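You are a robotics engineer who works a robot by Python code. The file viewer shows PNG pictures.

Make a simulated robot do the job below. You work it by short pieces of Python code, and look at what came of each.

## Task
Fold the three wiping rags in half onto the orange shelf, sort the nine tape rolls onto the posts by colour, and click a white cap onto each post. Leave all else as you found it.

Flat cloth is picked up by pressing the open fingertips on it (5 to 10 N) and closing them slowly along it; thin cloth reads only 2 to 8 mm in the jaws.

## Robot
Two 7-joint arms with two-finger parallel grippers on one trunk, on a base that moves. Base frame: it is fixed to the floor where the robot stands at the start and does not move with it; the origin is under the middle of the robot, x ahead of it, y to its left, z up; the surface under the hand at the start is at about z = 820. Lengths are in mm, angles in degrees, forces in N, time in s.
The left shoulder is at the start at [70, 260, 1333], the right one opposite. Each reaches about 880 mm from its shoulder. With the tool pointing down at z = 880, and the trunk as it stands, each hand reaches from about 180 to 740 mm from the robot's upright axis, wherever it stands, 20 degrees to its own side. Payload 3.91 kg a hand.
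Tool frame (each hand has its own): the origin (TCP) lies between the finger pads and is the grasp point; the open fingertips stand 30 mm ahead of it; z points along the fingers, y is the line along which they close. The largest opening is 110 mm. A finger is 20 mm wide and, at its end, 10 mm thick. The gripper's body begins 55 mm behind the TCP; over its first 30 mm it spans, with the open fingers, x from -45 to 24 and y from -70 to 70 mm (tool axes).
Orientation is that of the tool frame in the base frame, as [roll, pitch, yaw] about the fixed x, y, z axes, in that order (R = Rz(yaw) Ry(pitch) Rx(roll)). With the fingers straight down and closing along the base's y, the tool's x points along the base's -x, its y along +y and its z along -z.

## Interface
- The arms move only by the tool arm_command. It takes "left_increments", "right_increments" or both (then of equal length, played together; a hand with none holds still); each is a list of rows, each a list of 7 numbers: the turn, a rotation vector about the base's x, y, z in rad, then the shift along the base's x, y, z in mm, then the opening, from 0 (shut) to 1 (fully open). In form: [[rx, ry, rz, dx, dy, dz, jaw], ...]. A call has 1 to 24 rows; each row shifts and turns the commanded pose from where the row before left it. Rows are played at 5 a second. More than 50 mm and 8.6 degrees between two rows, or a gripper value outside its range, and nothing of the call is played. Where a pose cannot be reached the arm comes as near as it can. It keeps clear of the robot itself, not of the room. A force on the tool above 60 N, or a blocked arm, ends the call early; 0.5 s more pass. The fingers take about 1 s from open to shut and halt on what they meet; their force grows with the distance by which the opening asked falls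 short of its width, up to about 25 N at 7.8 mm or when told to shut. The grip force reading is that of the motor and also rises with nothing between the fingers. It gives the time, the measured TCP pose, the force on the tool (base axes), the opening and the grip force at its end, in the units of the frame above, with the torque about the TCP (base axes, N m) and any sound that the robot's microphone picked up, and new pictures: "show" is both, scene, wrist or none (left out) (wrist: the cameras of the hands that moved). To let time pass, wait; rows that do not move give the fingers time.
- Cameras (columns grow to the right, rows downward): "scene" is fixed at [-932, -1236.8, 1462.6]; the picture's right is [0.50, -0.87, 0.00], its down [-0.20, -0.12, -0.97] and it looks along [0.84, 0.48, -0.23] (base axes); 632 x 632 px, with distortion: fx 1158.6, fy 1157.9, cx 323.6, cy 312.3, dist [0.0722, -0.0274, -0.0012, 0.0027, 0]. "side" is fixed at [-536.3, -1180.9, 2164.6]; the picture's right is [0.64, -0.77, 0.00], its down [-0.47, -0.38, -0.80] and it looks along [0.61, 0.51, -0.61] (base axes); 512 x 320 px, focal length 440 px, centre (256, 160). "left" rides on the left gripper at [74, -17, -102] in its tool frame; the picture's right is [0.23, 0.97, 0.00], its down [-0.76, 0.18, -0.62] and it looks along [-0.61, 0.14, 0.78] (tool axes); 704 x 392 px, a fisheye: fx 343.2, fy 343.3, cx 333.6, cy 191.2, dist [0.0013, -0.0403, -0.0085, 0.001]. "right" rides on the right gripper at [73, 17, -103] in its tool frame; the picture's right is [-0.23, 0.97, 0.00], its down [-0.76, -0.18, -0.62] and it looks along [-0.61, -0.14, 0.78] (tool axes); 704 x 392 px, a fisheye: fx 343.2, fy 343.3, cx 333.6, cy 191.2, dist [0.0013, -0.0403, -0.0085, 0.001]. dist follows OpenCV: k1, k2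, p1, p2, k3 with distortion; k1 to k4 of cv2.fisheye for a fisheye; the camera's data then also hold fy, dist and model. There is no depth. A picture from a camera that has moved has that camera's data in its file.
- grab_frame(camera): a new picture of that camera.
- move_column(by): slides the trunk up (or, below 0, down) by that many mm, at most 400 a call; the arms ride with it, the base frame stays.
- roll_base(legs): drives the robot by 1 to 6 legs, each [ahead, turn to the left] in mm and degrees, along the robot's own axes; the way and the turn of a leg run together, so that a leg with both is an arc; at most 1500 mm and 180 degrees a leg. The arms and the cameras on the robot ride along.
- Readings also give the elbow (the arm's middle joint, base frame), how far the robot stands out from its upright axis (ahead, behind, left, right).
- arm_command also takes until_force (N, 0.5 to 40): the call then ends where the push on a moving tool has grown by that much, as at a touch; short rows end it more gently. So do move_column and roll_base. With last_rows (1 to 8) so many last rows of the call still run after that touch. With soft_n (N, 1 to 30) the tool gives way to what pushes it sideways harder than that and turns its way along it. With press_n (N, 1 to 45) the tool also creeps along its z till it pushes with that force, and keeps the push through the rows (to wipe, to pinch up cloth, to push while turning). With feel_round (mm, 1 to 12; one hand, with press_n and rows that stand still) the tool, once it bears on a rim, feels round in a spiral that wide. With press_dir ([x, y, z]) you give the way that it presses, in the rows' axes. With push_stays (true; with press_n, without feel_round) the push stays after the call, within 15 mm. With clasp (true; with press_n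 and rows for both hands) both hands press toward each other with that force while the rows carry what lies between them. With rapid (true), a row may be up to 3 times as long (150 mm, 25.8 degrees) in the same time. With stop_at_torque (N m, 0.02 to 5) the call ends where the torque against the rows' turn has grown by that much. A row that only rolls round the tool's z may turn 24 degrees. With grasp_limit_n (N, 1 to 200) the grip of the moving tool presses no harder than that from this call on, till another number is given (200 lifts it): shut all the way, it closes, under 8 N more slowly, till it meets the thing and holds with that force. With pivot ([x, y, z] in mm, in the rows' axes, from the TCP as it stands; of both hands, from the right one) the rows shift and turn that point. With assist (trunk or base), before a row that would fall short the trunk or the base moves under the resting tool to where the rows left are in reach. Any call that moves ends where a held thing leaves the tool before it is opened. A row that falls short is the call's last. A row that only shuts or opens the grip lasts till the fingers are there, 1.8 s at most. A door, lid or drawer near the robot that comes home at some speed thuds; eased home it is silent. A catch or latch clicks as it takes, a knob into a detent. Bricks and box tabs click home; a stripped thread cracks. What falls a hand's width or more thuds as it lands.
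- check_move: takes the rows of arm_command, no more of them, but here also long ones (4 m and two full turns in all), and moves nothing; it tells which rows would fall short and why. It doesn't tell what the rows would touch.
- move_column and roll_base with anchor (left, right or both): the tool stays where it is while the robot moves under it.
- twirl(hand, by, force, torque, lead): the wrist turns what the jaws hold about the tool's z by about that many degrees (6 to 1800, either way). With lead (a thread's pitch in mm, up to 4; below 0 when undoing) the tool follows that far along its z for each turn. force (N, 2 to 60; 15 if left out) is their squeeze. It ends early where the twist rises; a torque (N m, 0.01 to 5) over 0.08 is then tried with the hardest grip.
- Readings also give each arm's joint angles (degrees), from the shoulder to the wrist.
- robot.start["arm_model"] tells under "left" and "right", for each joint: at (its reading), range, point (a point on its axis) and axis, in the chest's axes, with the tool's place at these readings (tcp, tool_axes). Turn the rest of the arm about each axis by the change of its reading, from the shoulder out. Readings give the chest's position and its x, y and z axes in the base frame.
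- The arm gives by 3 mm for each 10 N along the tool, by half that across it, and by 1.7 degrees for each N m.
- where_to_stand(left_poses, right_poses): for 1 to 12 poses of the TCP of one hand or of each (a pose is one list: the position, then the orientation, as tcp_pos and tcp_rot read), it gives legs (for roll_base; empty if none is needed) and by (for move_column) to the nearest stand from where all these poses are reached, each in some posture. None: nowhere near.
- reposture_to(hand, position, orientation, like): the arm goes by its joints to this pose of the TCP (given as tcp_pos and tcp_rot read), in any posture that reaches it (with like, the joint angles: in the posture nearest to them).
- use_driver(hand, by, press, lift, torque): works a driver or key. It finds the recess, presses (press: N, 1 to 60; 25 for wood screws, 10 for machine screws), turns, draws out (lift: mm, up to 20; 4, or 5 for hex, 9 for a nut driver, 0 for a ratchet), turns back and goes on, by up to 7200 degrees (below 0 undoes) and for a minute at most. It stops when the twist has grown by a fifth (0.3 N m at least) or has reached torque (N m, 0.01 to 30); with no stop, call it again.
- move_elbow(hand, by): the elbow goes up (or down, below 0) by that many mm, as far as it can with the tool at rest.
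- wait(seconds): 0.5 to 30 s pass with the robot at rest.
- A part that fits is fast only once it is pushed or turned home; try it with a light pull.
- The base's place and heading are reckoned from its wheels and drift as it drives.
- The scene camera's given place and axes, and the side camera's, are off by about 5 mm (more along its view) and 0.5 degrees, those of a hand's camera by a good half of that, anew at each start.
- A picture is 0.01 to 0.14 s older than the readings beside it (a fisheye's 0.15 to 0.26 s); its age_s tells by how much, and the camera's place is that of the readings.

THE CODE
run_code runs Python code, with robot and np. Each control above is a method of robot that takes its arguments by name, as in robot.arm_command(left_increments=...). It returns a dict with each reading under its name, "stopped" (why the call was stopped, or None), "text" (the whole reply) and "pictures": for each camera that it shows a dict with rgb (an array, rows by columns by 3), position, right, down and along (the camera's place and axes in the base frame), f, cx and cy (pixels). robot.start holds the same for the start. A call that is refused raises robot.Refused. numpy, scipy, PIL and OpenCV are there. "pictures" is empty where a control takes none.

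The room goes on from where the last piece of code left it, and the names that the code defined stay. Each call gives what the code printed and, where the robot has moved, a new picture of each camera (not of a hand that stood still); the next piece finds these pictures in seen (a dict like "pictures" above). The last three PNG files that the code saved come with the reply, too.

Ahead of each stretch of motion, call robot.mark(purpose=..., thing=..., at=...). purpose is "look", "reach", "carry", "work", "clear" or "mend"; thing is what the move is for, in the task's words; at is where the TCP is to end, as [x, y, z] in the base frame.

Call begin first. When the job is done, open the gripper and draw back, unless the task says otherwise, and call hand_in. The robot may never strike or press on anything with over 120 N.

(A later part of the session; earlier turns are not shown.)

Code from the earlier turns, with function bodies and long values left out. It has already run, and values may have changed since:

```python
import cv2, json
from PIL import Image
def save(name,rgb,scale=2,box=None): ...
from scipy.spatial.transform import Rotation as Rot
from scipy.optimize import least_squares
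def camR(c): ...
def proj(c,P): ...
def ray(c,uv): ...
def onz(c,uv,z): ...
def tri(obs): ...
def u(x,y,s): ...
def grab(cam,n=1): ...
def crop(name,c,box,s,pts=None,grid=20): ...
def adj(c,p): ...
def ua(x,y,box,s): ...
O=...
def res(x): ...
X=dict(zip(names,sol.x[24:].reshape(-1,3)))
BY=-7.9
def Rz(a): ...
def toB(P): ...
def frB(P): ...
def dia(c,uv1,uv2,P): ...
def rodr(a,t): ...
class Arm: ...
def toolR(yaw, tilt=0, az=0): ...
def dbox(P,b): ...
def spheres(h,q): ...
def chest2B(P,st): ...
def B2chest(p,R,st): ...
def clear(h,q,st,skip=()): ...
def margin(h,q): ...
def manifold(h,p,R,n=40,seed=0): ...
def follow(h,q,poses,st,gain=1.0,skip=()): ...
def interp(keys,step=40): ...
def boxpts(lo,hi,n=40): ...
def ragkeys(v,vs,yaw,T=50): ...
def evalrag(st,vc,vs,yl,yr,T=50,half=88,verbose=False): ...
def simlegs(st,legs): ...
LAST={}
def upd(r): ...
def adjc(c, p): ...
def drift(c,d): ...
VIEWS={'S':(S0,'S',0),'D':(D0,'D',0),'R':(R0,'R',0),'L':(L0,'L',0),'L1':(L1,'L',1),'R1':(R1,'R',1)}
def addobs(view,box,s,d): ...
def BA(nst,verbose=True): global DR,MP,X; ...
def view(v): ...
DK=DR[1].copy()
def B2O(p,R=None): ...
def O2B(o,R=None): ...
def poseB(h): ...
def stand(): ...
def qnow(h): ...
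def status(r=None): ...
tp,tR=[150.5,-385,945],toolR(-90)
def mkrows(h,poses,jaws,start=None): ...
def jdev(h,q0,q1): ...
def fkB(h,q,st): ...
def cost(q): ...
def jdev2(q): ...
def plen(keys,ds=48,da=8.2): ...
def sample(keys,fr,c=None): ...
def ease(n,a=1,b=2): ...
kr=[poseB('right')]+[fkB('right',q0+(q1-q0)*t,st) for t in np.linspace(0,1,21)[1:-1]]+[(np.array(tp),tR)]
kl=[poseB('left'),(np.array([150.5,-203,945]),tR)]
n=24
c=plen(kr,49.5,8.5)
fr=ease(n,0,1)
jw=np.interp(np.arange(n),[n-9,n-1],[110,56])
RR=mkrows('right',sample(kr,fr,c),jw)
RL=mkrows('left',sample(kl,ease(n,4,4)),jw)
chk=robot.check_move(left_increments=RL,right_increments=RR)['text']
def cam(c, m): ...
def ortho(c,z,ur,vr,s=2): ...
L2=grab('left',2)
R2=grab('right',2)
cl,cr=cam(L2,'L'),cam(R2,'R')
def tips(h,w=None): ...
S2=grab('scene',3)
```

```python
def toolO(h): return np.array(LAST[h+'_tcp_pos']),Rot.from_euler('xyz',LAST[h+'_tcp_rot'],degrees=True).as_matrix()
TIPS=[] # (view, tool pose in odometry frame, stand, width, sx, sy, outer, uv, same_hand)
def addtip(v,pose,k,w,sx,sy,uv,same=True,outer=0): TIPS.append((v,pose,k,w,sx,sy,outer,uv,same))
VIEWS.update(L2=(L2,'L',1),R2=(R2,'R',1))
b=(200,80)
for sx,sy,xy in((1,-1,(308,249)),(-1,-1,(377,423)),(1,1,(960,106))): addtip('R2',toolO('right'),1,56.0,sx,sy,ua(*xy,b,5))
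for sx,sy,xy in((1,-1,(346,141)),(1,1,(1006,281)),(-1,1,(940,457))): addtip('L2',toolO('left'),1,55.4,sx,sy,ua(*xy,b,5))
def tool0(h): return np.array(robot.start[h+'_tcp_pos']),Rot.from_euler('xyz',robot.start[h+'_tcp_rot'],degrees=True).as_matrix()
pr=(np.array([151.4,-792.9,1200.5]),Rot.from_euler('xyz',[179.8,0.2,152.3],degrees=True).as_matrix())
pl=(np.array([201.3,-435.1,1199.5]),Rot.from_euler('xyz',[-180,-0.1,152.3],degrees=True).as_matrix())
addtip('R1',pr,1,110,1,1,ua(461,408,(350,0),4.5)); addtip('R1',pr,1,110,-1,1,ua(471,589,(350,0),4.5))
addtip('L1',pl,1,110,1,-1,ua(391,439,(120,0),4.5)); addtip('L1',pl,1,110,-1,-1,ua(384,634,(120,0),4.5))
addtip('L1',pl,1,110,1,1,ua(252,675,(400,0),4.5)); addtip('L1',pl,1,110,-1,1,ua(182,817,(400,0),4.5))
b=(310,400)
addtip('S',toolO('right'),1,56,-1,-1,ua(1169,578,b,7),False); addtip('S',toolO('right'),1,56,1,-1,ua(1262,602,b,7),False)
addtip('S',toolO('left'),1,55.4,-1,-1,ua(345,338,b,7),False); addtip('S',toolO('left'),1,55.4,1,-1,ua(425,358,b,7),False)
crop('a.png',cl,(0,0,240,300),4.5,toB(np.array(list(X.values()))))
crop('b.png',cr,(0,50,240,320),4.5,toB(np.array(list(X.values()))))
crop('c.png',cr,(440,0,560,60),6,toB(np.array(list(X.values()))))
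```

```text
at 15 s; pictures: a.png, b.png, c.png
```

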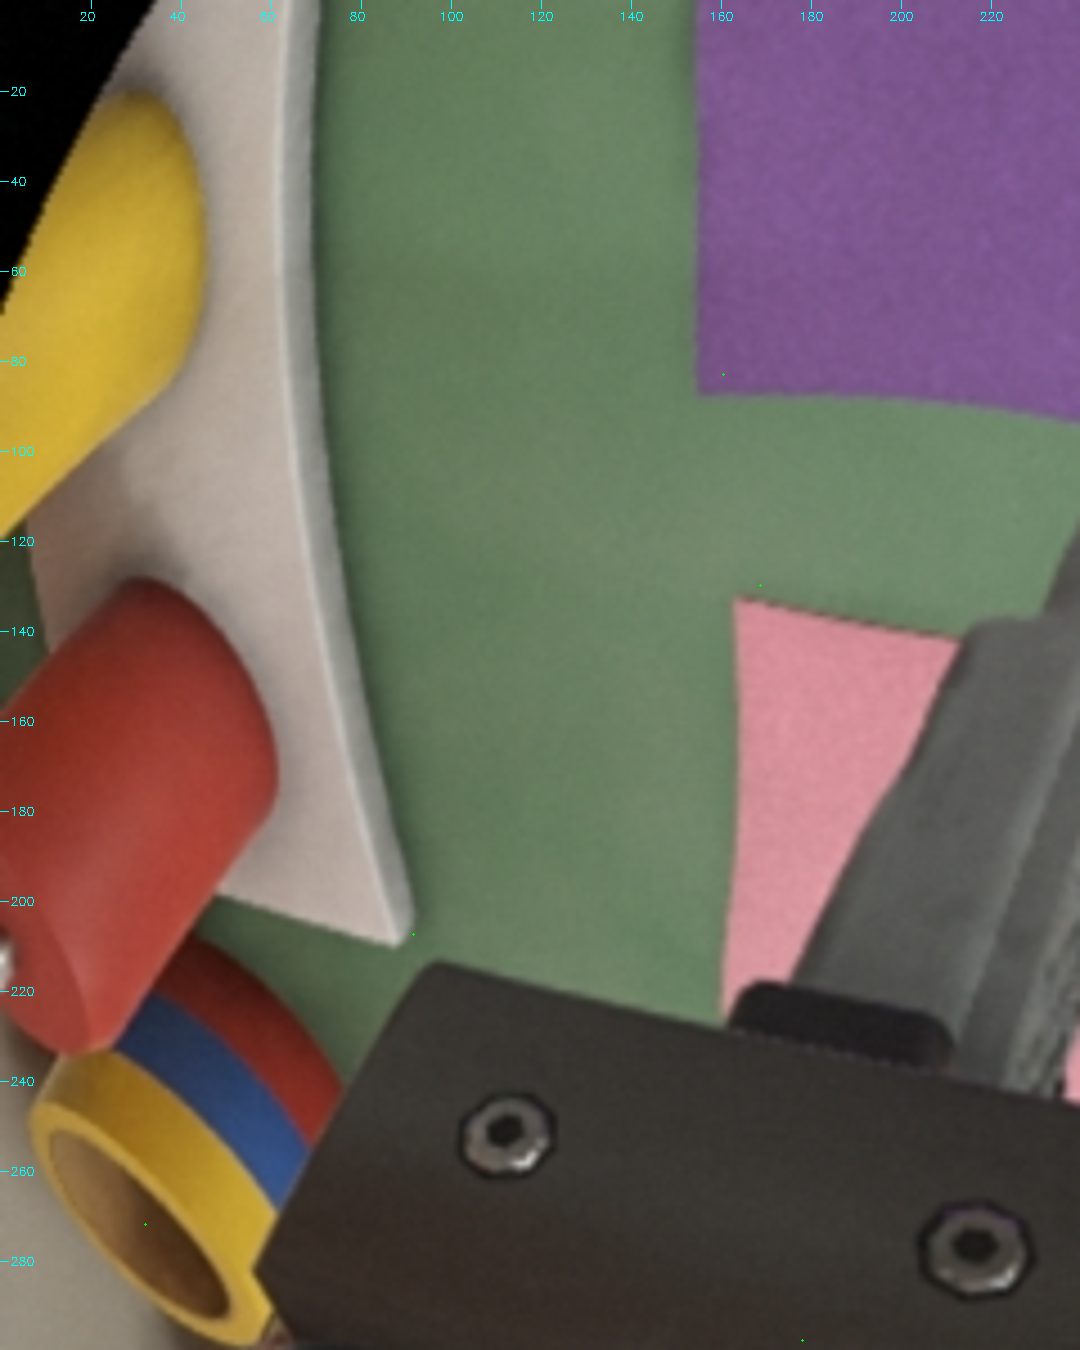

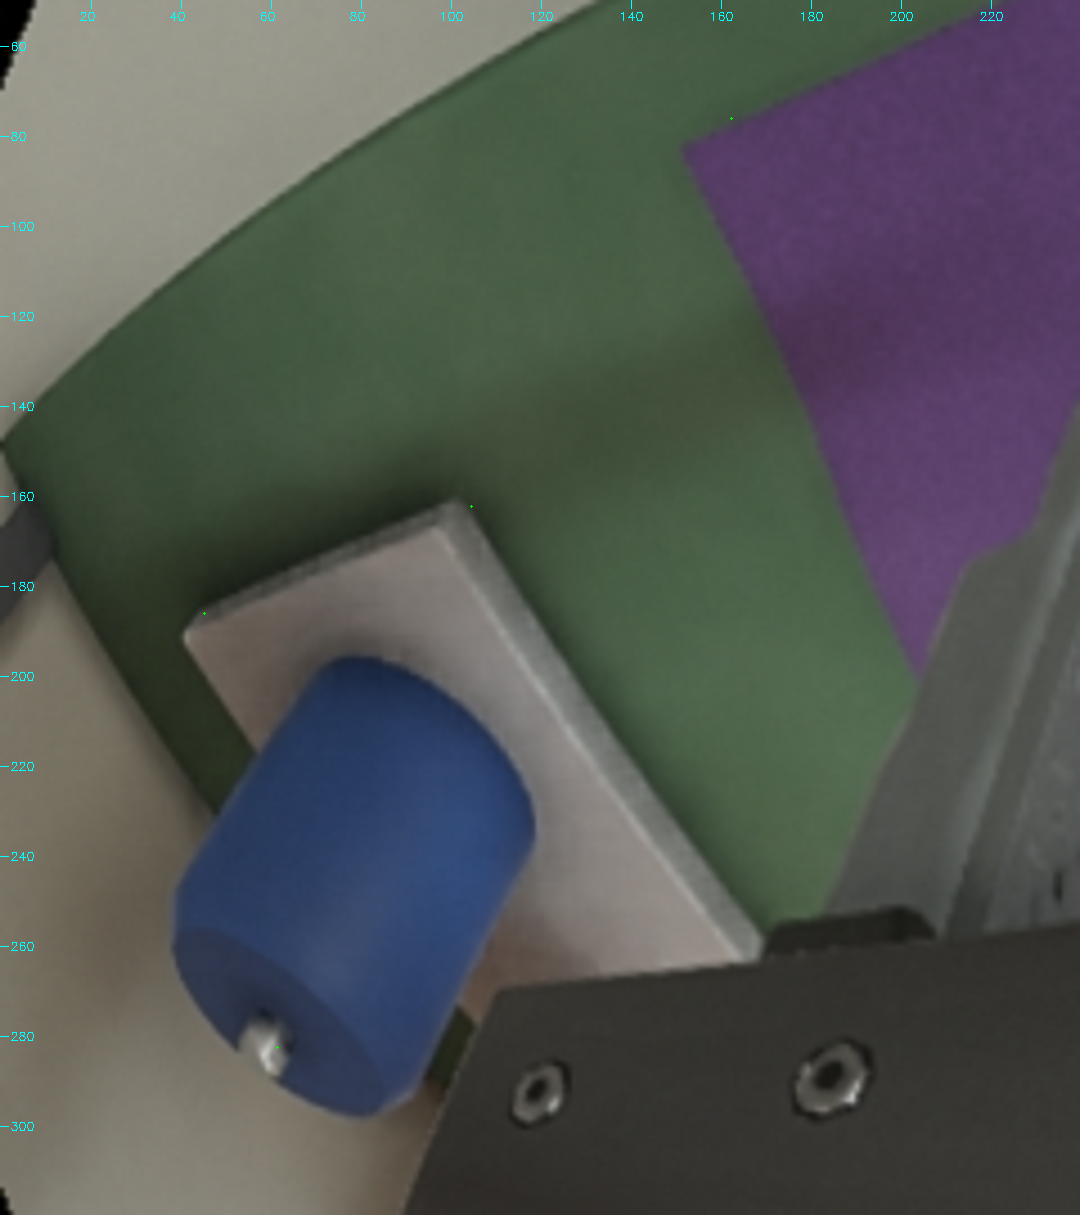

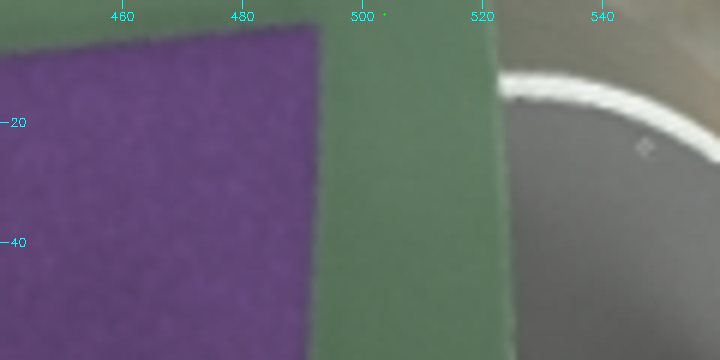

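```python
addobs('L2',(0,0),4.5,dict(pu_fl=(697,396),pi_fr=(734,596),base_nl=(393,947),st1=(138,1224)))
addobs('L2',(200,80),5,dict(pu_nl=(1357,373)))
addobs('R2',(0,50),4.5,dict(pu_fr=(681,146),base_nr=(438,524),base_fr=(183,634),bluepin=(258,1056)))
addobs('R2',(440,0),6,dict(pu_nr=(320,22)))
def BA(nst,verbose=True):
    global X,MP,DR,VP,TG
    names=list(O); mk=['S','D','R','L']; hv=[v for v in VIEWS if VIEWS[v][1] in 'LR']
    n0=24+3*nst; n1=n0+6*len(hv); n2=n1+3
    idxs={v:[i for i,n in enumerate(names) if v in O[n][1]] for v in VIEWS}
    uvs={v:np.array([O[names[i]][1][v] for i in idxs[v]]) for v in VIEWS}
    def unpack(x):
        mp={k:x[6*i:6*i+6] for i,k in enumerate(mk)}; dr=[None]+[x[24+3*i:27+3*i] for i in range(nst)]
        vp={v:x[n0+6*i:n0+6*i+6] for i,v in enumerate(hv)}
        return mp,dr,vp,x[n1:n2],x[n2:].reshape(-1,3)
    def tipres(mp,dr,tg):
        out=[]
        for v,(p,R),k,w,sx,sy,outer,uv,same in TIPS:
            c,m,_=VIEWS[v]; P=p+R@[sx*(10+tg[0]),sy*(w/2+tg[1]),30+tg[2]]
            if not same and dr[k] is not None: P=Rz(dr[k][2])@P+[dr[k][0],dr[k][1],0]
            out.append(proj(adjc(c,mp[m]),P)[0]-uv)
        return np.array(out)
    def res(x):
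        mp,dr,vp,tg,XX=unpack(x); r=[tg/np.array([.7,1,1])]
        for k in mk:
            f=1 if k in 'SD' else 0.6
            r+=[mp[k][:3]/(4*f),mp[k][3:]/np.radians(0.45*f)]
        for v in hv: r+=[vp[v][:3]/0.6,vp[v][3:]/np.radians(0.12)]
        r.append([(XX[i,2]-O[n][0])/0.8 for i,n in enumerate(names) if O[n][0]])
        for v,(c,m,k) in VIEWS.items():
            if idxs[v]: r.append(((proj(drift(adjc(c,mp[m]+vp.get(v,0)),dr[k]),XX[idxs[v]])-uvs[v])/0.5).ravel())
        r.append(tipres(mp,dr,tg).ravel()/0.7)
        return np.concatenate(r)
    X0=[X[n] for n in names]
    s=least_squares(res,np.r_[np.zeros(n2),np.ravel(X0)],loss='soft_l1',f_scale=2,x_scale='jac',max_nfev=25)
    MP,DR,VP,TG,XX=unpack(s.x); X=dict(zip(names,XX))
    if verbose:
        for k in mk: print(k,MP[k][:3],np.degrees(MP[k][3:]).round(2).tolist())
        for v in hv: print(v,VP[v][:3],np.degrees(VP[v][3:]).round(2).tolist())
        print([d if d is None else d.round(2).tolist() for d in DR],TG); print(tipres(MP,DR,TG).round(1).tolist())
        for n in names: print(n,toB(X[n]),[(v,(proj(view(v),X[n])[0]-uv).round(1).tolist()) for v,uv in O[n][1].items() if np.abs(proj(view(v),X[n])[0]-uv).max()>0.7])
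def view(v): c,m,k=VIEWS[v]; return drift(adjc(c,MP[m]+VP.get(v,0)),DR[k])
BA(1); DK=DR[1].copy(); status()
```

```text
S [-1.2 -0.5  5.1] [-0.03, -0.07, -0.5]
D [-1.6 -1.7 -5.5] [0.14, 0.08, -0.34]
R [1.9 1.3 1.3] [-0.11, 0.09, -0.07]
L [ 1.3 -1.7  3.6] [-0.08, 0.12, -0.39]
R [-0.1  0.1 -0.1] [-0.09, -0.06, -0.01]
L [ 0.   0.2 -0.3] [-0.07, -0.02, -0.1]
L1 [0.4 0.2 0.2] [-0.0, 0.07, -0.08]
R1 [ 0.1 -0.2  0.2] [0.06, 0.0, -0.05]
L2 [-0.4 -0.6  0.1] [0.11, -0.04, -0.11]
R2 [ 0.8 -0.9  0.2] [0.1, 0.17, 0.08]
[None, [9.94, 5.15, -0.03]] [-0.2  1.   0.6]
[[-0.3, -0.1], [-0.3, 0.6], [-0.3, 1.0], [-0.9, 0.8], [-1.0, 0.8], [-1.9, 1.4], [0.2, 0.0], [0.3, -0.9], [1.2, -1.5], [0.8, -5.2], [1.4, -0.7], [0.3, 0.9], [-0.2, -0.7], [0.2, -0.4], [-0.2, 0.9], [0.2, 1.4]]
pu_fl [ 280.  -167.5  821.4] []
pu_fr [ 280.6 -415.8  821.3] [('S', [0.9, -0.9])]
pu_nl [  28.1 -165.8  821.2] [('D', [-1.1, -0.1])]
pi_fl [286.2 121.2 820.9] [('D', [-0.1, -0.8])]
pi_fr [ 273.7 -127.9  820.5] [('S', [1.1, -0.1])]
pi_nl [ 34.  135.1 821.1] []
pi_nr [  21.4 -112.6  822.1] []
wh_fl [277.6 425.5 821.2] []
wh_fr [282.2 176.1 820.6] []
wh_nr [ 28.9 173.  821. ] []
wh_nl [ 24.8 422.6 821. ] []
tab_nl [  1.3 449.4 819.8] []
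sh_nr [ 267.1 -441.4 1238.2] []
sh_nl [ 261.6  451.2 1237. ] []
redpin [430.5 -81.4 922.2] []
bluepin [ 430.  -311.6  922.3] []
yelpin [ 429.2 -196.3  922.6] []
cap1 [340.5 112.  847.8] []
cap2 [348.5 219.4 848.8] []
cap3 [348.6 359.8 845.9] []
st1 [476.9  59.7 890.3] [('S', [-0.0, 0.7])]
st2 [477.5 233.7 891.8] []
st3 [480.1 383.9 892.2] []
base_nl [372.2 -24.6 830.8] [('L', [-0.1, 0.7]), ('L2', [0.8, -0.4])]
base_nr [ 372.6 -367.7  831.2] [('D', [0.6, 0.8])]
base_fr [ 492.3 -367.1  830.4] []
pu_nr [  29.3 -414.1  821.4] []
tab_nr [   4.  -445.9  819.2] []
left [ 150.3 -201.3  946.1] z [0.002, 0.003, -1.0] x [-0.0, -1.0, -0.003] w 55.4 g 0.1 F [0.0, -0.1, 0.1] q [  89.   -3. -117.   84.  -63.    2.  -73.] el [ 175.    7. 1317.] (48, 'shelf', 5)
right [ 150.2 -383.9  945.4] z [0.002, -0.004, -1.0] x [-0.007, -1.0, 0.003] w 56.0 g 0.1 F [-0.1, 0.1, 0.6] q [  84.   18. -106.   82.  -72.   -3.   44.] el [ -24. -519. 1288.] (50, 'shelf', 10)
at 15 s; pictures: none, as the robot has not moved
```

```python
def go2(kl,kr,jl,jr,n=None,ds=48,a=1,b=2,check=True,**kw):
    ks={h:[poseB(h)]+[(np.array(p,float),R) for p,R in k] for h,k in(('left',kl),('right',kr)) if k is not None}
    if n is None: n=int(np.ceil(max(plen(k,ds)[-1] for k in ks.values())+(a+b)/2))
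    fr=ease(n,a,b); rows={}
    for h,j in(('left',jl),('right',jr)):
        if h in ks:
            jw=np.full(n,j) if np.isscalar(j) else np.interp(np.arange(1,n+1)/n,j[0],j[1])
            rows[h+'_increments']=mkrows(h,sample(ks[h],fr,plen(ks[h],ds)),jw)
    if check:
        t=robot.check_move(**rows)['text']
        if t!='every row is in reach': raise RuntimeError(t)
    r=robot.arm_command(**rows,**kw); status(r); return r
def pinch(w0=56,F=7):
    rows=[[0,0,0,0,0,0,w0/110]]*4+[[0,0,0,0,0,0,w/110] for w in np.linspace(w0,0,10)[1:]]+[[0,0,0,0,0,0,0]]
    r=robot.arm_command(left_increments=rows,right_increments=rows,press_n=F); status(r); return r
robot.mark(purpose='reach',thing='purple rag',at=B2O([155.5,-382,851]).tolist())
go2([([155.5,-199.5,855],tR)],[([155.5,-382,855],tR)],56,56)
robot.mark(purpose='work',thing='purple rag',at=B2O([155.5,-382,851]).tolist())
r=pinch(); print(r['text'])
```

```text
t 16.5 stopped: None {"left joints allow a turn about the tool's z of": [100.0, -270.0], "right joints allow a turn about the tool's z of": [150.0, -230.0]}
left [ 155.6 -199.8  854.3] z [0.0, 0.003, -1.0] x [-0.0, -1.0, -0.003] w 55.4 g 0.0 F [-0.1, -0.1, 0.1] q [  79.   -6. -123.   71.  -57.   -0.  -80.] el [ 159.   -4. 1250.] (34, 'shelf', 5)
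right [ 155.3 -382.   854.6] z [0.003, 0.003, -1.0] x [0.001, -1.0, -0.003] w 56.0 g 0.1 F [-0.2, 0.0, 0.5] q [  75.   14. -109.   68.  -63.   -5.   36.] el [ -23. -493. 1228.] (82, 'shelf', 10)
t 24.4 stopped: None {'left_mean force': [-0.25, -0.41, 6.67], 'right_mean force': [-0.51, -0.42, 6.6], "left joints allow a turn about the tool's z of": [100.0, -270.0], "right joints allow a turn about the tool's z of": [150.0, -230.0]}
left [ 155.4 -199.8  851.1] z [0.002, -0.0, -1.0] x [-0.006, -1.0, -0.0] w 2.2 g 25.0 F [-0.5, -0.6, 7.0] q [  79.   -6. -123.   70.  -56.   -0.  -81.] el [ 158.   -4. 1247.] (36, 'shelf', 5)
right [ 155.2 -381.4  852.1] z [0.005, 0.0, -1.0] x [0.001, -1.0, 0.0] w 5.9 g 3.1 F [-0.5, -0.6, 6.5] q [  75.   14. -109.   68.  -63.   -6.   35.] el [ -22. -491. 1226.] (85, 'table', 16)
time_s: 24.4
left_tcp_pos: [350.8, -547.3, 851.1]
left_tcp_rot: [-179.9, 0.0, -98.2]
left_ft_force: [-0.5, -0.6, 7.0]
left_mean force: [-0.25, -0.41, 6.67]
left_wrist_torque: [0.06, -0.01, 0.03]
left_width: 2.2
left_grip_force: 25.0
left_joint angles: [78.9, -5.9, -123.1, 70.5, -56.4, -0.4, -81.1]
left_elbow: [380.0, -354.0, 1247.0]
right_tcp_pos: [325.7, -727.1, 852.1]
right_tcp_rot: [-179.7, 0.0, -97.8]
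right_ft_force: [-0.5, -0.6, 6.5]
right_mean force: [-0.51, -0.42, 6.6]
right_wrist_torque: [-0.04, 0.03, 0.0]
right_width: 5.9
right_grip_force: 3.1
right_joint angles: [74.6, 13.9, -109.2, 67.6, -63.1, -5.5, 35.2]
right_elbow: [135.0, -811.0, 1226.0]
left joints allow a turn about the tool's z of: [100.0, -270.0]
right joints allow a turn about the tool's z of: [150.0, -230.0]
trunk travel left (down, up): [-843.0, 97.0]
robot x, y, heading: [-93.5, -326.8, -27.6]
stands out: [620.0, 280.0, 320.0, 400.0]
chest position: [-96.1, -325.9, 1334.9]
chest axes: [[0.8862, -0.4633, 0.0011], [0.4633, 0.8862, 0.0001], [-0.001, 0.0004, 1.0]]
at 24 s; pictures: scene, right, left, side
```

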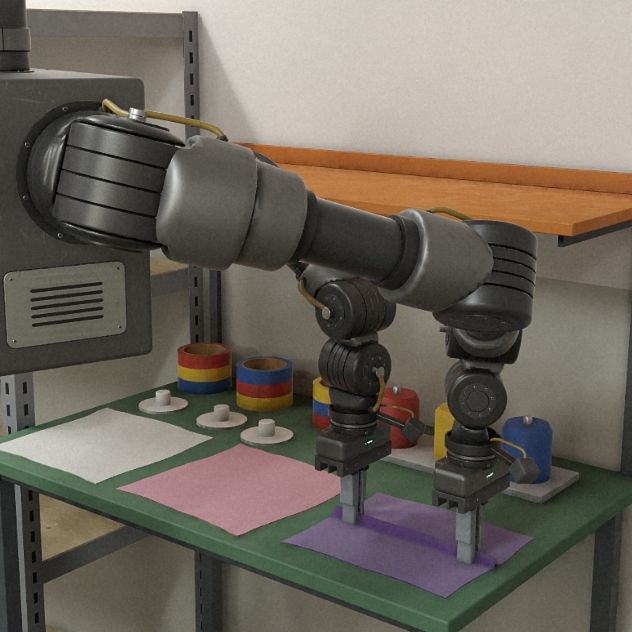

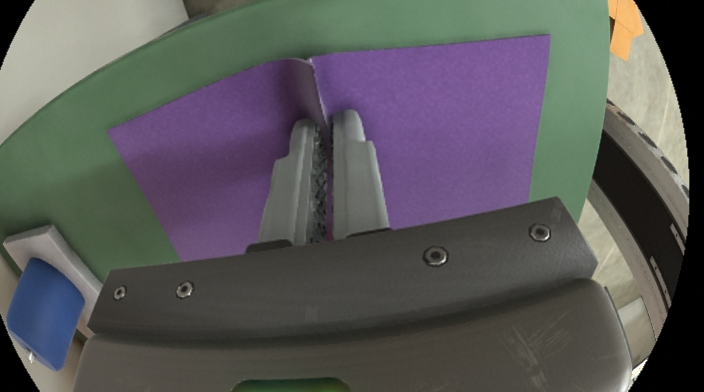

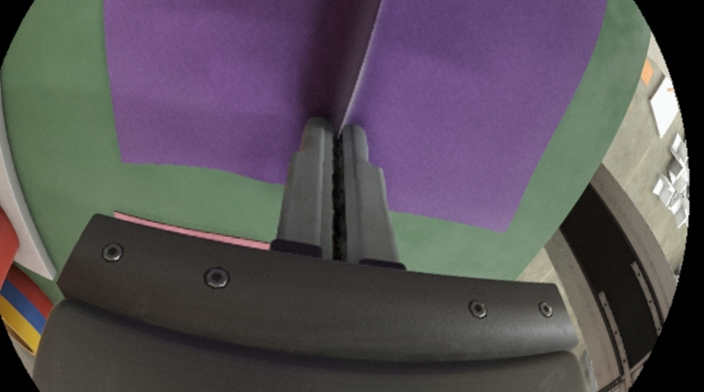

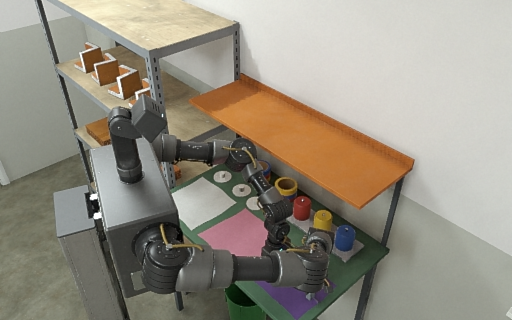

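```python
status(robot.wait(seconds=0.5))
cl,cr=cam(grab('left',2),'L'),cam(grab('right',2),'R'); cs_=cam(grab('scene',2),'S')
print(onz(cl,[(122,162),(509,233)],821.5)); print(onz(cr,[(108,130),(550,35)],821.5))
crop('a.png',cr,(220,30,420,200),5); crop('b.png',cs_,(270,470,550,610),5)
```

```text
t 24.9 stopped: None {'left_mean force': [-0.35, -0.55, 7.07], 'right_mean force': [-0.5, -0.53, 6.56]}
left [ 155.4 -199.8  851.1] z [0.002, -0.0, -1.0] x [-0.006, -1.0, -0.0] w 2.2 g 25.5 F [-0.5, -0.4, 7.1] q [  79.   -6. -123.   70.  -56.   -0.  -81.] el [ 158.   -4. 1247.] (36, 'shelf', 5)
right [ 155.2 -381.4  852.1] z [0.005, 0.002, -1.0] x [0.001, -1.0, -0.002] w 5.9 g 2.9 F [-0.4, -0.5, 6.5] q [  75.   14. -109.   68.  -63.   -6.   35.] el [ -22. -491. 1226.] (85, 'table', 16)
[[ 258.4 -167.7  821.5]
 [  40.6 -167.2  821.5]]
[[ 264.4 -414.4  821.5]
 [  49.4 -413.6  821.5]]
at 25 s; pictures: scene, side, a.png, b.png
```

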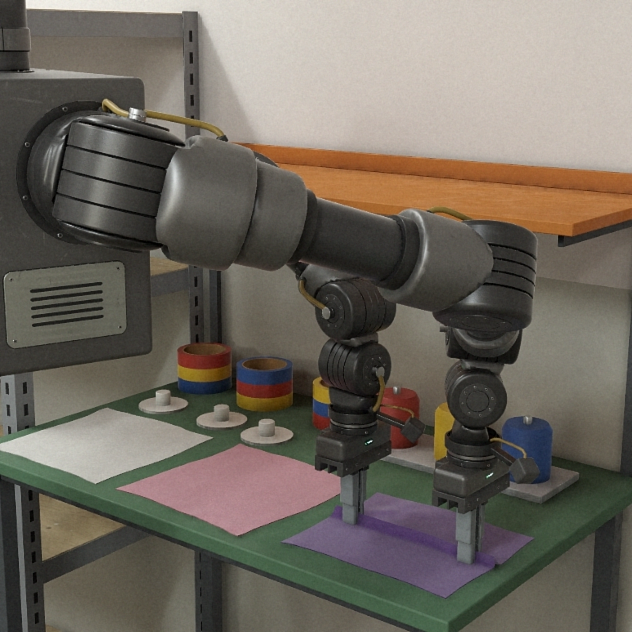

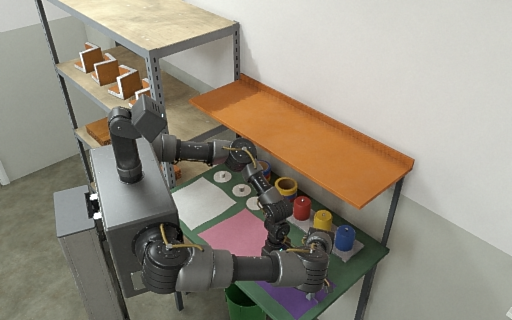

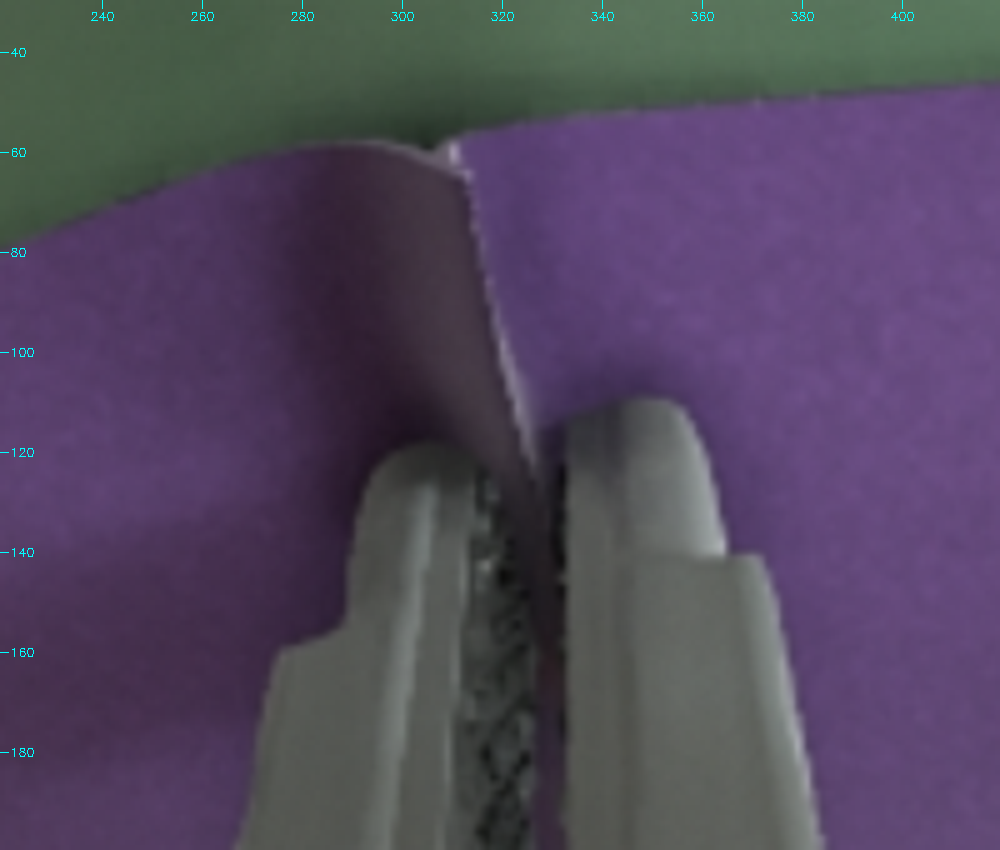

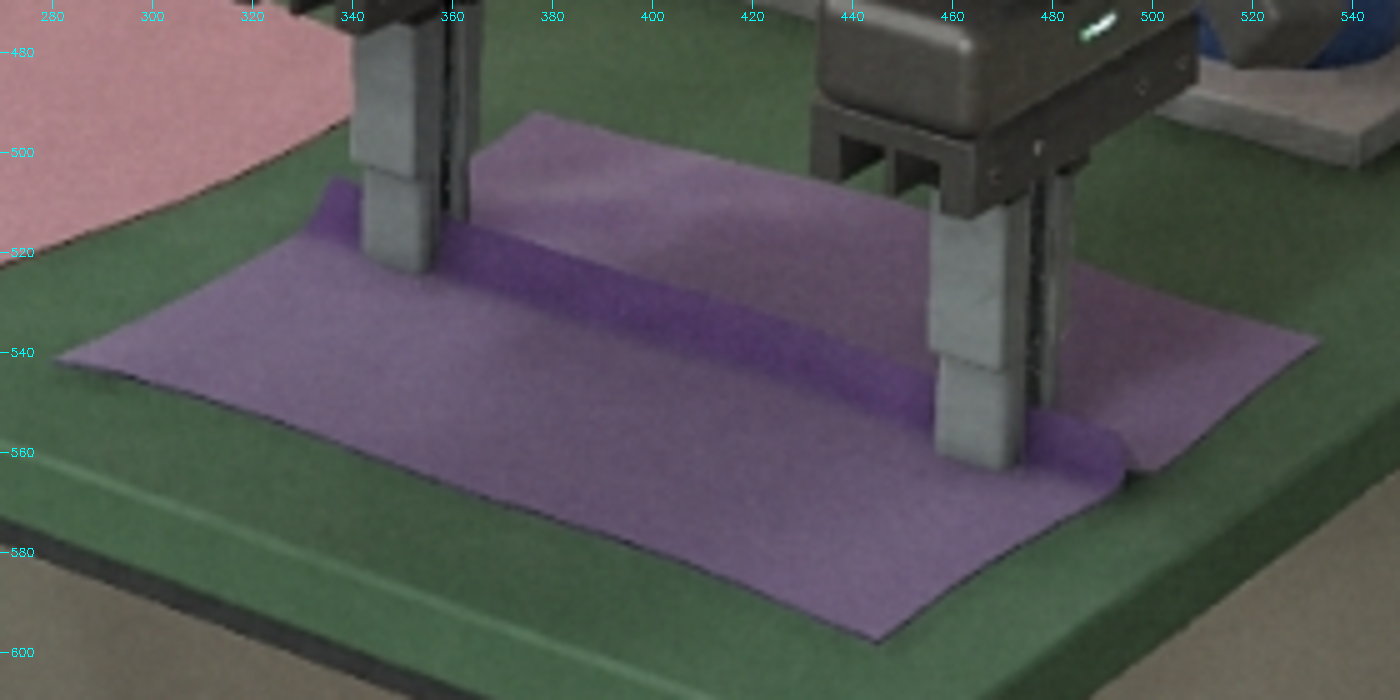

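```python
status(robot.arm_command(right_increments=[[0,0,0,0,0,0,0]]*2))
```

```text
t 25.4 stopped: None {'left_mean force': [-0.31, -0.58, 7.08], 'right_mean force': [-0.48, -0.49, 6.54], "right joints allow a turn about the tool's z of": [150.0, -230.0]}
left [ 155.4 -199.8  851.1] z [0.002, -0.0, -1.0] x [-0.006, -1.0, -0.0] w 2.2 g 25.0 F [-0.2, -0.5, 7.0] q [  79.   -6. -123.   70.  -56.   -0.  -81.] el [ 158.   -4. 1247.] (36, 'shelf', 5)
right [ 155.2 -381.4  852.1] z [0.005, 0.002, -1.0] x [0.001, -1.0, -0.002] w 5.9 g 2.5 F [-0.3, -0.4, 6.6] q [  75.   14. -109.   68.  -63.   -6.   35.] el [ -22. -491. 1226.] (85, 'table', 16)
at 25 s; pictures: scene, side
```

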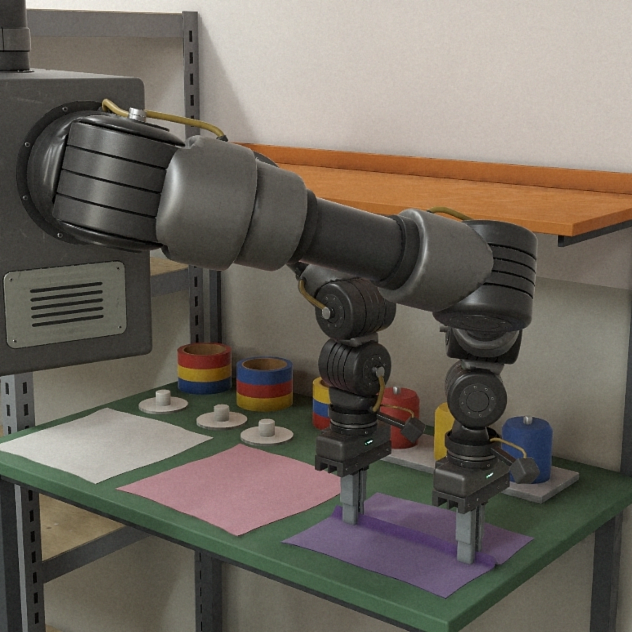

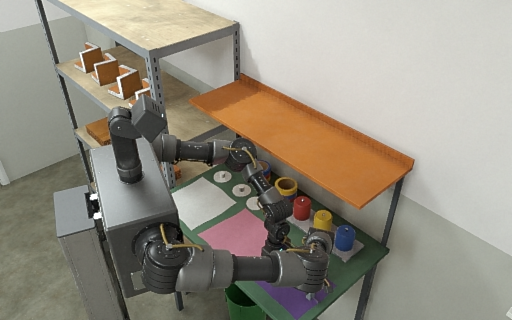

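```python
robot.mark(purpose='mend',thing='purple rag',at=LAST['right_tcp_pos'])
status(robot.arm_command(right_increments=[[0,0,0,0,0,0,13/110],[0,0,0,0,0,0,0],[0,0,0,0,0,0,0]]))
```

```text
t 28.1 stopped: None {'left_mean force': [-0.95, 0.0, 7.67], 'right_mean force': [0.3, -0.13, 1.37], "right joints allow a turn about the tool's z of": [150.0, -230.0]}
left [ 155.4 -199.8  851.1] z [-0.0, 0.0, -1.0] x [-0.006, -1.0, 0.0] w 2.2 g 24.5 F [-1.1, -0.1, 7.8] q [  79.   -6. -123.   70.  -56.   -0.  -81.] el [ 158.   -4. 1247.] (36, 'shelf', 5)
right [ 155.4 -381.4  852.5] z [0.009, 0.002, -1.0] x [0.001, -1.0, -0.002] w 2.2 g 25.4 F [0.7, -0.4, 2.2] q [  75.   14. -109.   68.  -63.   -6.   35.] el [ -23. -492. 1226.] (85, 'table', 16)
at 28 s; pictures: scene, right, side
```

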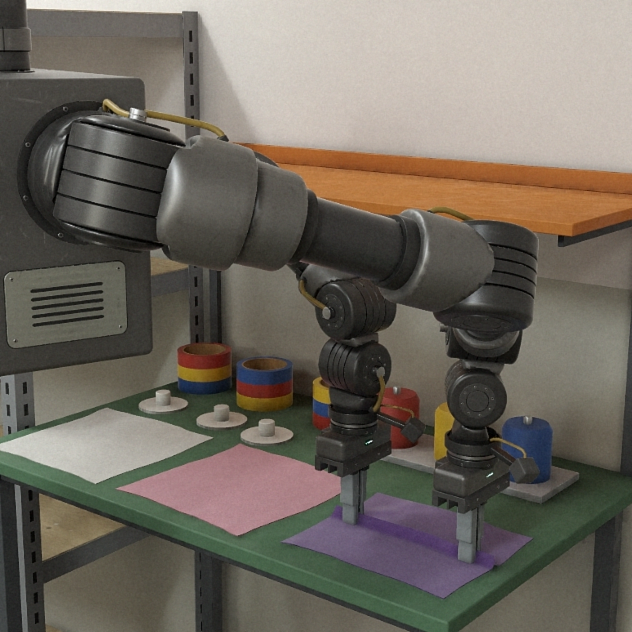

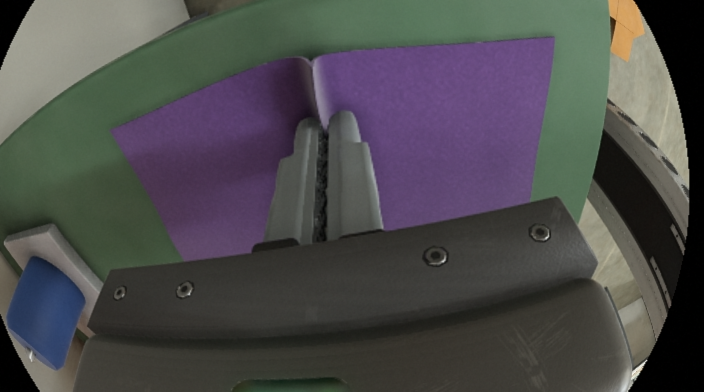

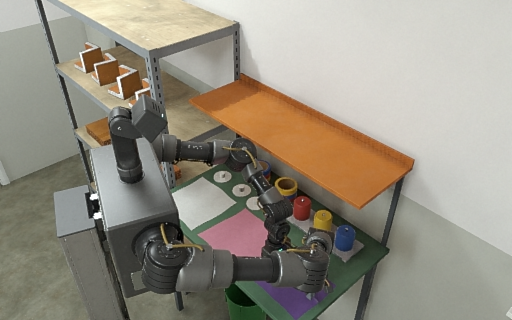

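```python
def pair(keys,half):
    return [([p[0],p[1]+half,p[2]],toolR(-90,t)) for p,t in keys],[([p[0],p[1]-half,p[2]],toolR(-90,t)) for p,t in keys]
vc=-290.6; vs=-298; half=90.2
kl,kr=pair([([155.4,vc,990],0),([165,vc-2,1180],20),([185,vs,1350],45),([230,vs,1392],50)],half)
robot.mark(purpose='carry',thing='purple rag',at=B2O([310,vs-half,1262]).tolist())
r=go2(kl,kr,0,0,ds=36,a=3,b=3)
cs_=cam(grab('scene',2),'S'); crop('a.png',cs_,(300,0,632,260),4,np.vstack([tips('left'),tips('right')]))
```

```text
t 33.1 stopped: None {"left joints allow a turn about the tool's z of": [100.0, -240.0], "right joints allow a turn about the tool's z of": [120.0, -240.0]}
left [ 229.5 -208.5 1389.3] z [0.764, -0.003, -0.645] x [-0.002, -1.0, 0.002] w 2.2 g 25.4 F [-0.1, 0.3, -1.2] q [ 149.  -11. -122.   94.  -70.   11.  -64.] el [  -3.   16. 1638.] (87, 'chest')
right [ 229.4 -389.8 1388.3] z [0.759, 0.0, -0.651] x [0.003, -1.0, 0.003] w 2.2 g 25.0 F [-0.4, -0.1, -0.2] q [125.  30. -95. 102. -67.  -8.  55.] el [-129. -561. 1528.] (177, 'chest')
at 34 s; pictures: scene, right, left, side, a.png
```

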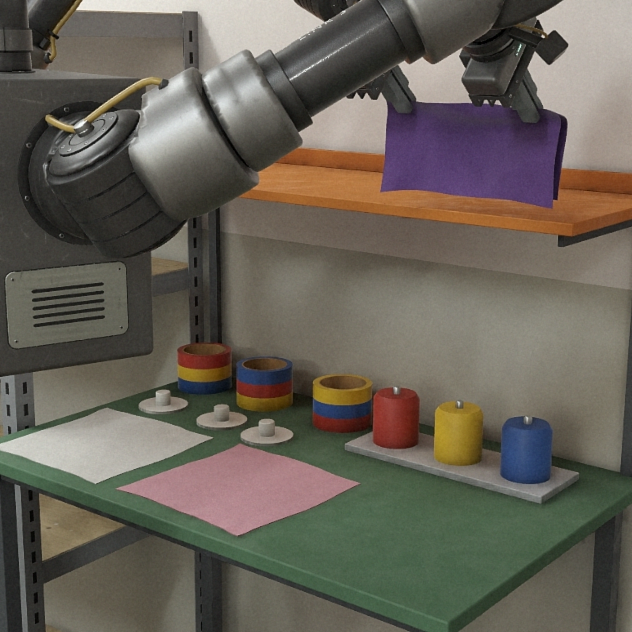

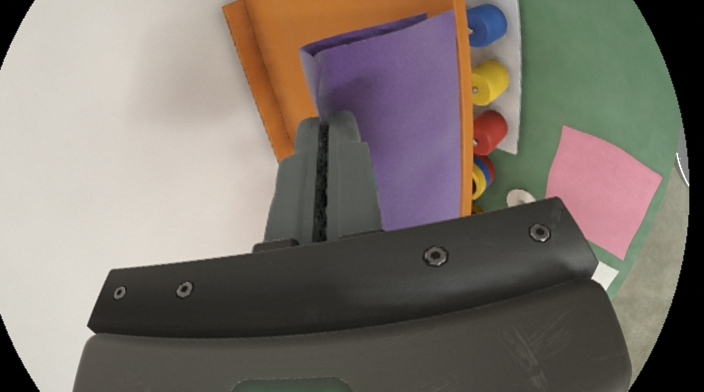

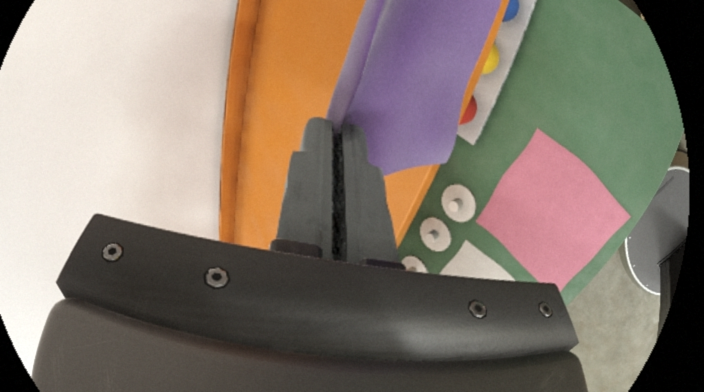

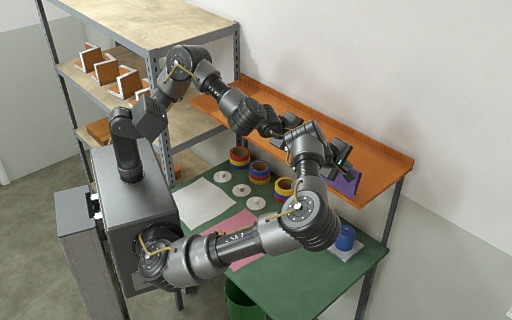

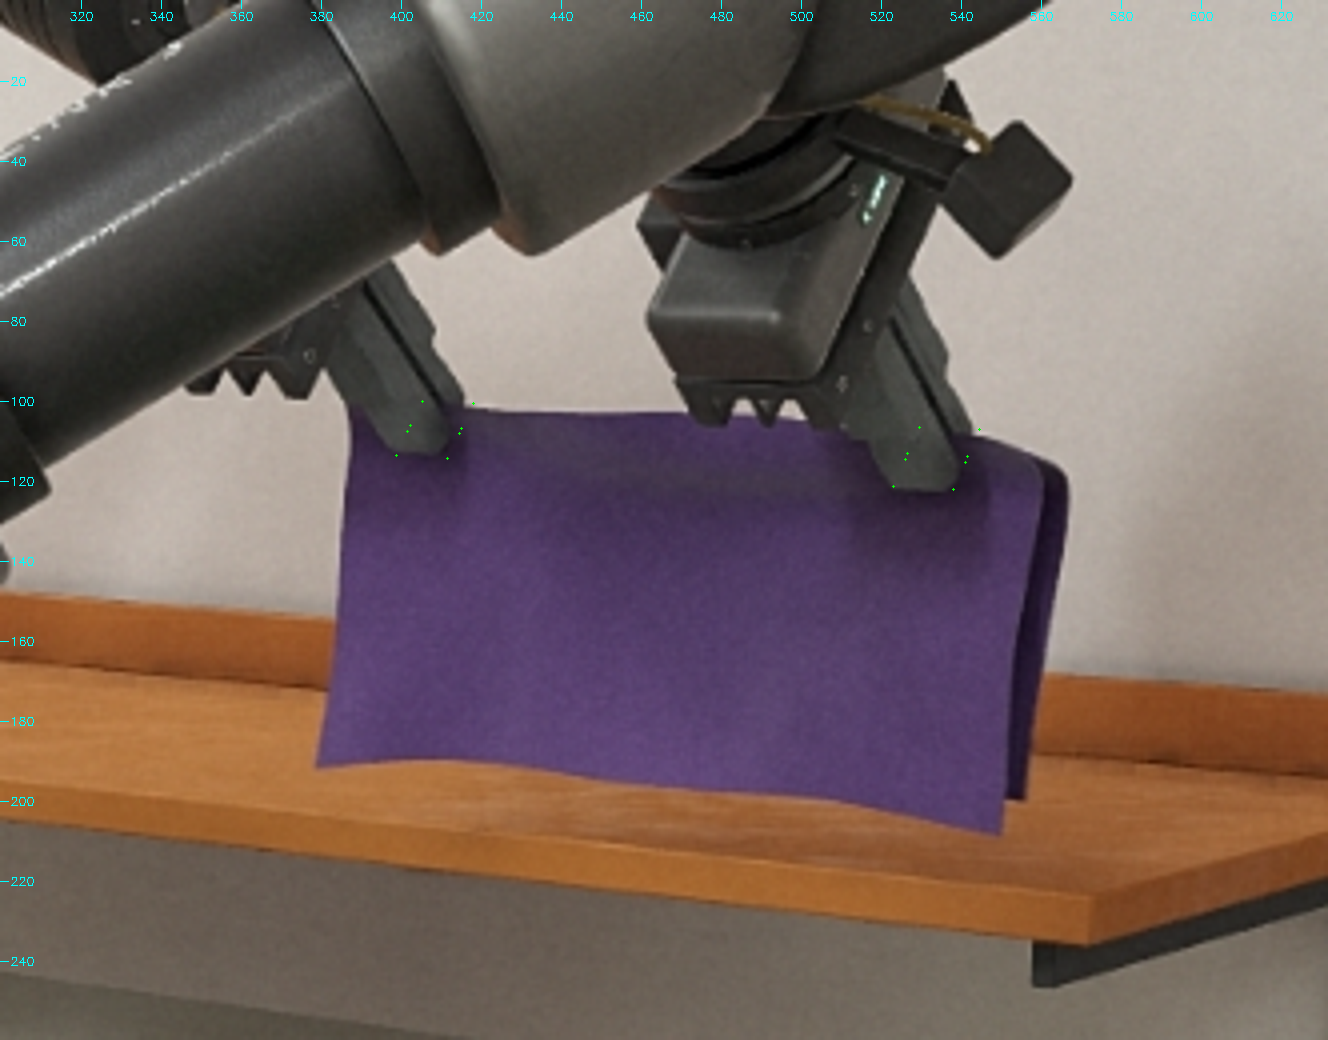

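```python
cr=cam(seen['right'],'R'); cl=cam(seen['left'],'L')
print(tri([(cs_,(550,208)),(cr,(452,10))]),tri([(cs_,(379,191.5)),(cl,(447,162))]))
def tipk(ut,h,v,T=50): return ([ut-30*np.sin(np.radians(T)),v,1237.5+h+30*np.cos(np.radians(T))],T)
def laykeys(vs,u0=462): return [tipk(u0-50,131,vs),tipk(u0,116,vs),tipk(u0-28,94,vs),tipk(u0-66,63,vs),tipk(u0-102,32,vs),tipk(u0-128,13,vs)]
kl,kr=pair(laykeys(vs),half)
print(robot.check_move(left_increments=mkrows('left',kl,[0]*6),right_increments=mkrows('right',kr,[0]*6))['text'])
```

```text
(array([ 254.5, -419.5, 1257.6]), [[1.5, -0.1], [1.5, 2.4]]) (array([ 242.9, -174.2, 1257.3]), [[1.4, 0.3], [-0.1, 2.8]])
every row is in reach
at 34 s; pictures: scene, side
```

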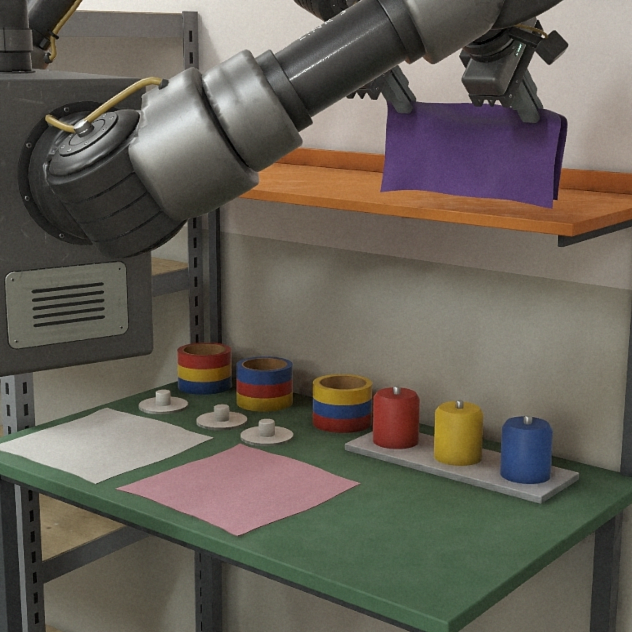

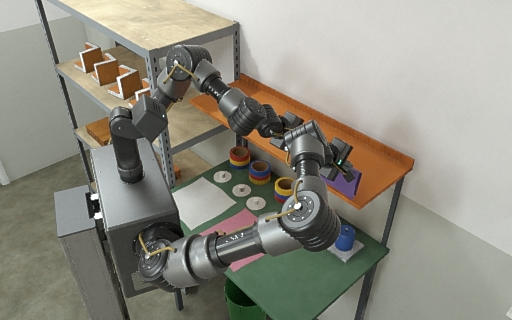

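```python
def multi(segs,hands=('left','right'),check=True,**kw):
    # segs: list of (keys per hand, jaw, n, a, b); played as one call
    rows={h:[] for h in hands}; cur={h:poseB(h) for h in hands}
    for ks,j,n,a,b in segs:
        for h in hands:
            k=[cur[h]]+[(np.array(p,float),R) for p,R in ks[h]]
            jj=j[h] if isinstance(j,dict) else j
            jw=np.full(n,jj) if np.isscalar(jj) else np.interp(np.arange(1,n+1)/n,jj[0],jj[1])
            rows[h]+=mkrows(h,sample(k,ease(n,a,b)),jw,cur[h]); cur[h]=k[-1]
    rows={h+'_increments':v for h,v in rows.items()}
    if check:
        t=robot.check_move(**rows)['text']
        if t!='every row is in reach': raise RuntimeError(t)
    r=robot.arm_command(**rows,**kw); status(r); return r
def P2(keys,half): kl,kr=pair(keys,half); return dict(left=kl,right=kr)
def lay(vs,half,u0=465):
    return multi([(P2([tipk(u0-40,128,vs),tipk(u0,119,vs)],half),0,9,2,4),
       (P2([tipk(u0-15,109,vs),tipk(u0-42,92,vs),tipk(u0-72,66,vs),tipk(u0-105,35,vs),tipk(u0-131,14,vs)],half),0,12,1,2)])
robot.mark(purpose='work',thing='purple rag',at=B2O([311,vs-half,1271]).tolist())
r=lay(vs,half)
cs_=cam(grab('scene',2),'S'); crop('a.png',cs_,(370,80,632,260),5)
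```

```text
t 39.8 stopped: None {"left joints allow a turn about the tool's z of": [110.0, -240.0], "right joints allow a turn about the tool's z of": [140.0, -240.0]}
left [ 312.3 -207.  1271.4] z [0.769, -0.003, -0.639] x [-0.0, -1.0, 0.003] w 2.2 g 25.4 F [-0.1, 0.1, -0.8] q [ 126.   -7. -122.   88.  -75.  -10.  -69.] el [ 104.    5. 1540.] (35, 'shelf', 16)
right [ 312.1 -387.7 1270.8] z [0.768, 0.003, -0.64] x [-0.0, -1.0, -0.005] w 2.2 g 24.4 F [-0.3, -0.4, 0.1] q [109.  25. -98.  91. -54. -19.  44.] el [ -65. -549. 1446.] (35, 'shelf', 16)
at 40 s; pictures: scene, right, left, side, a.png
```

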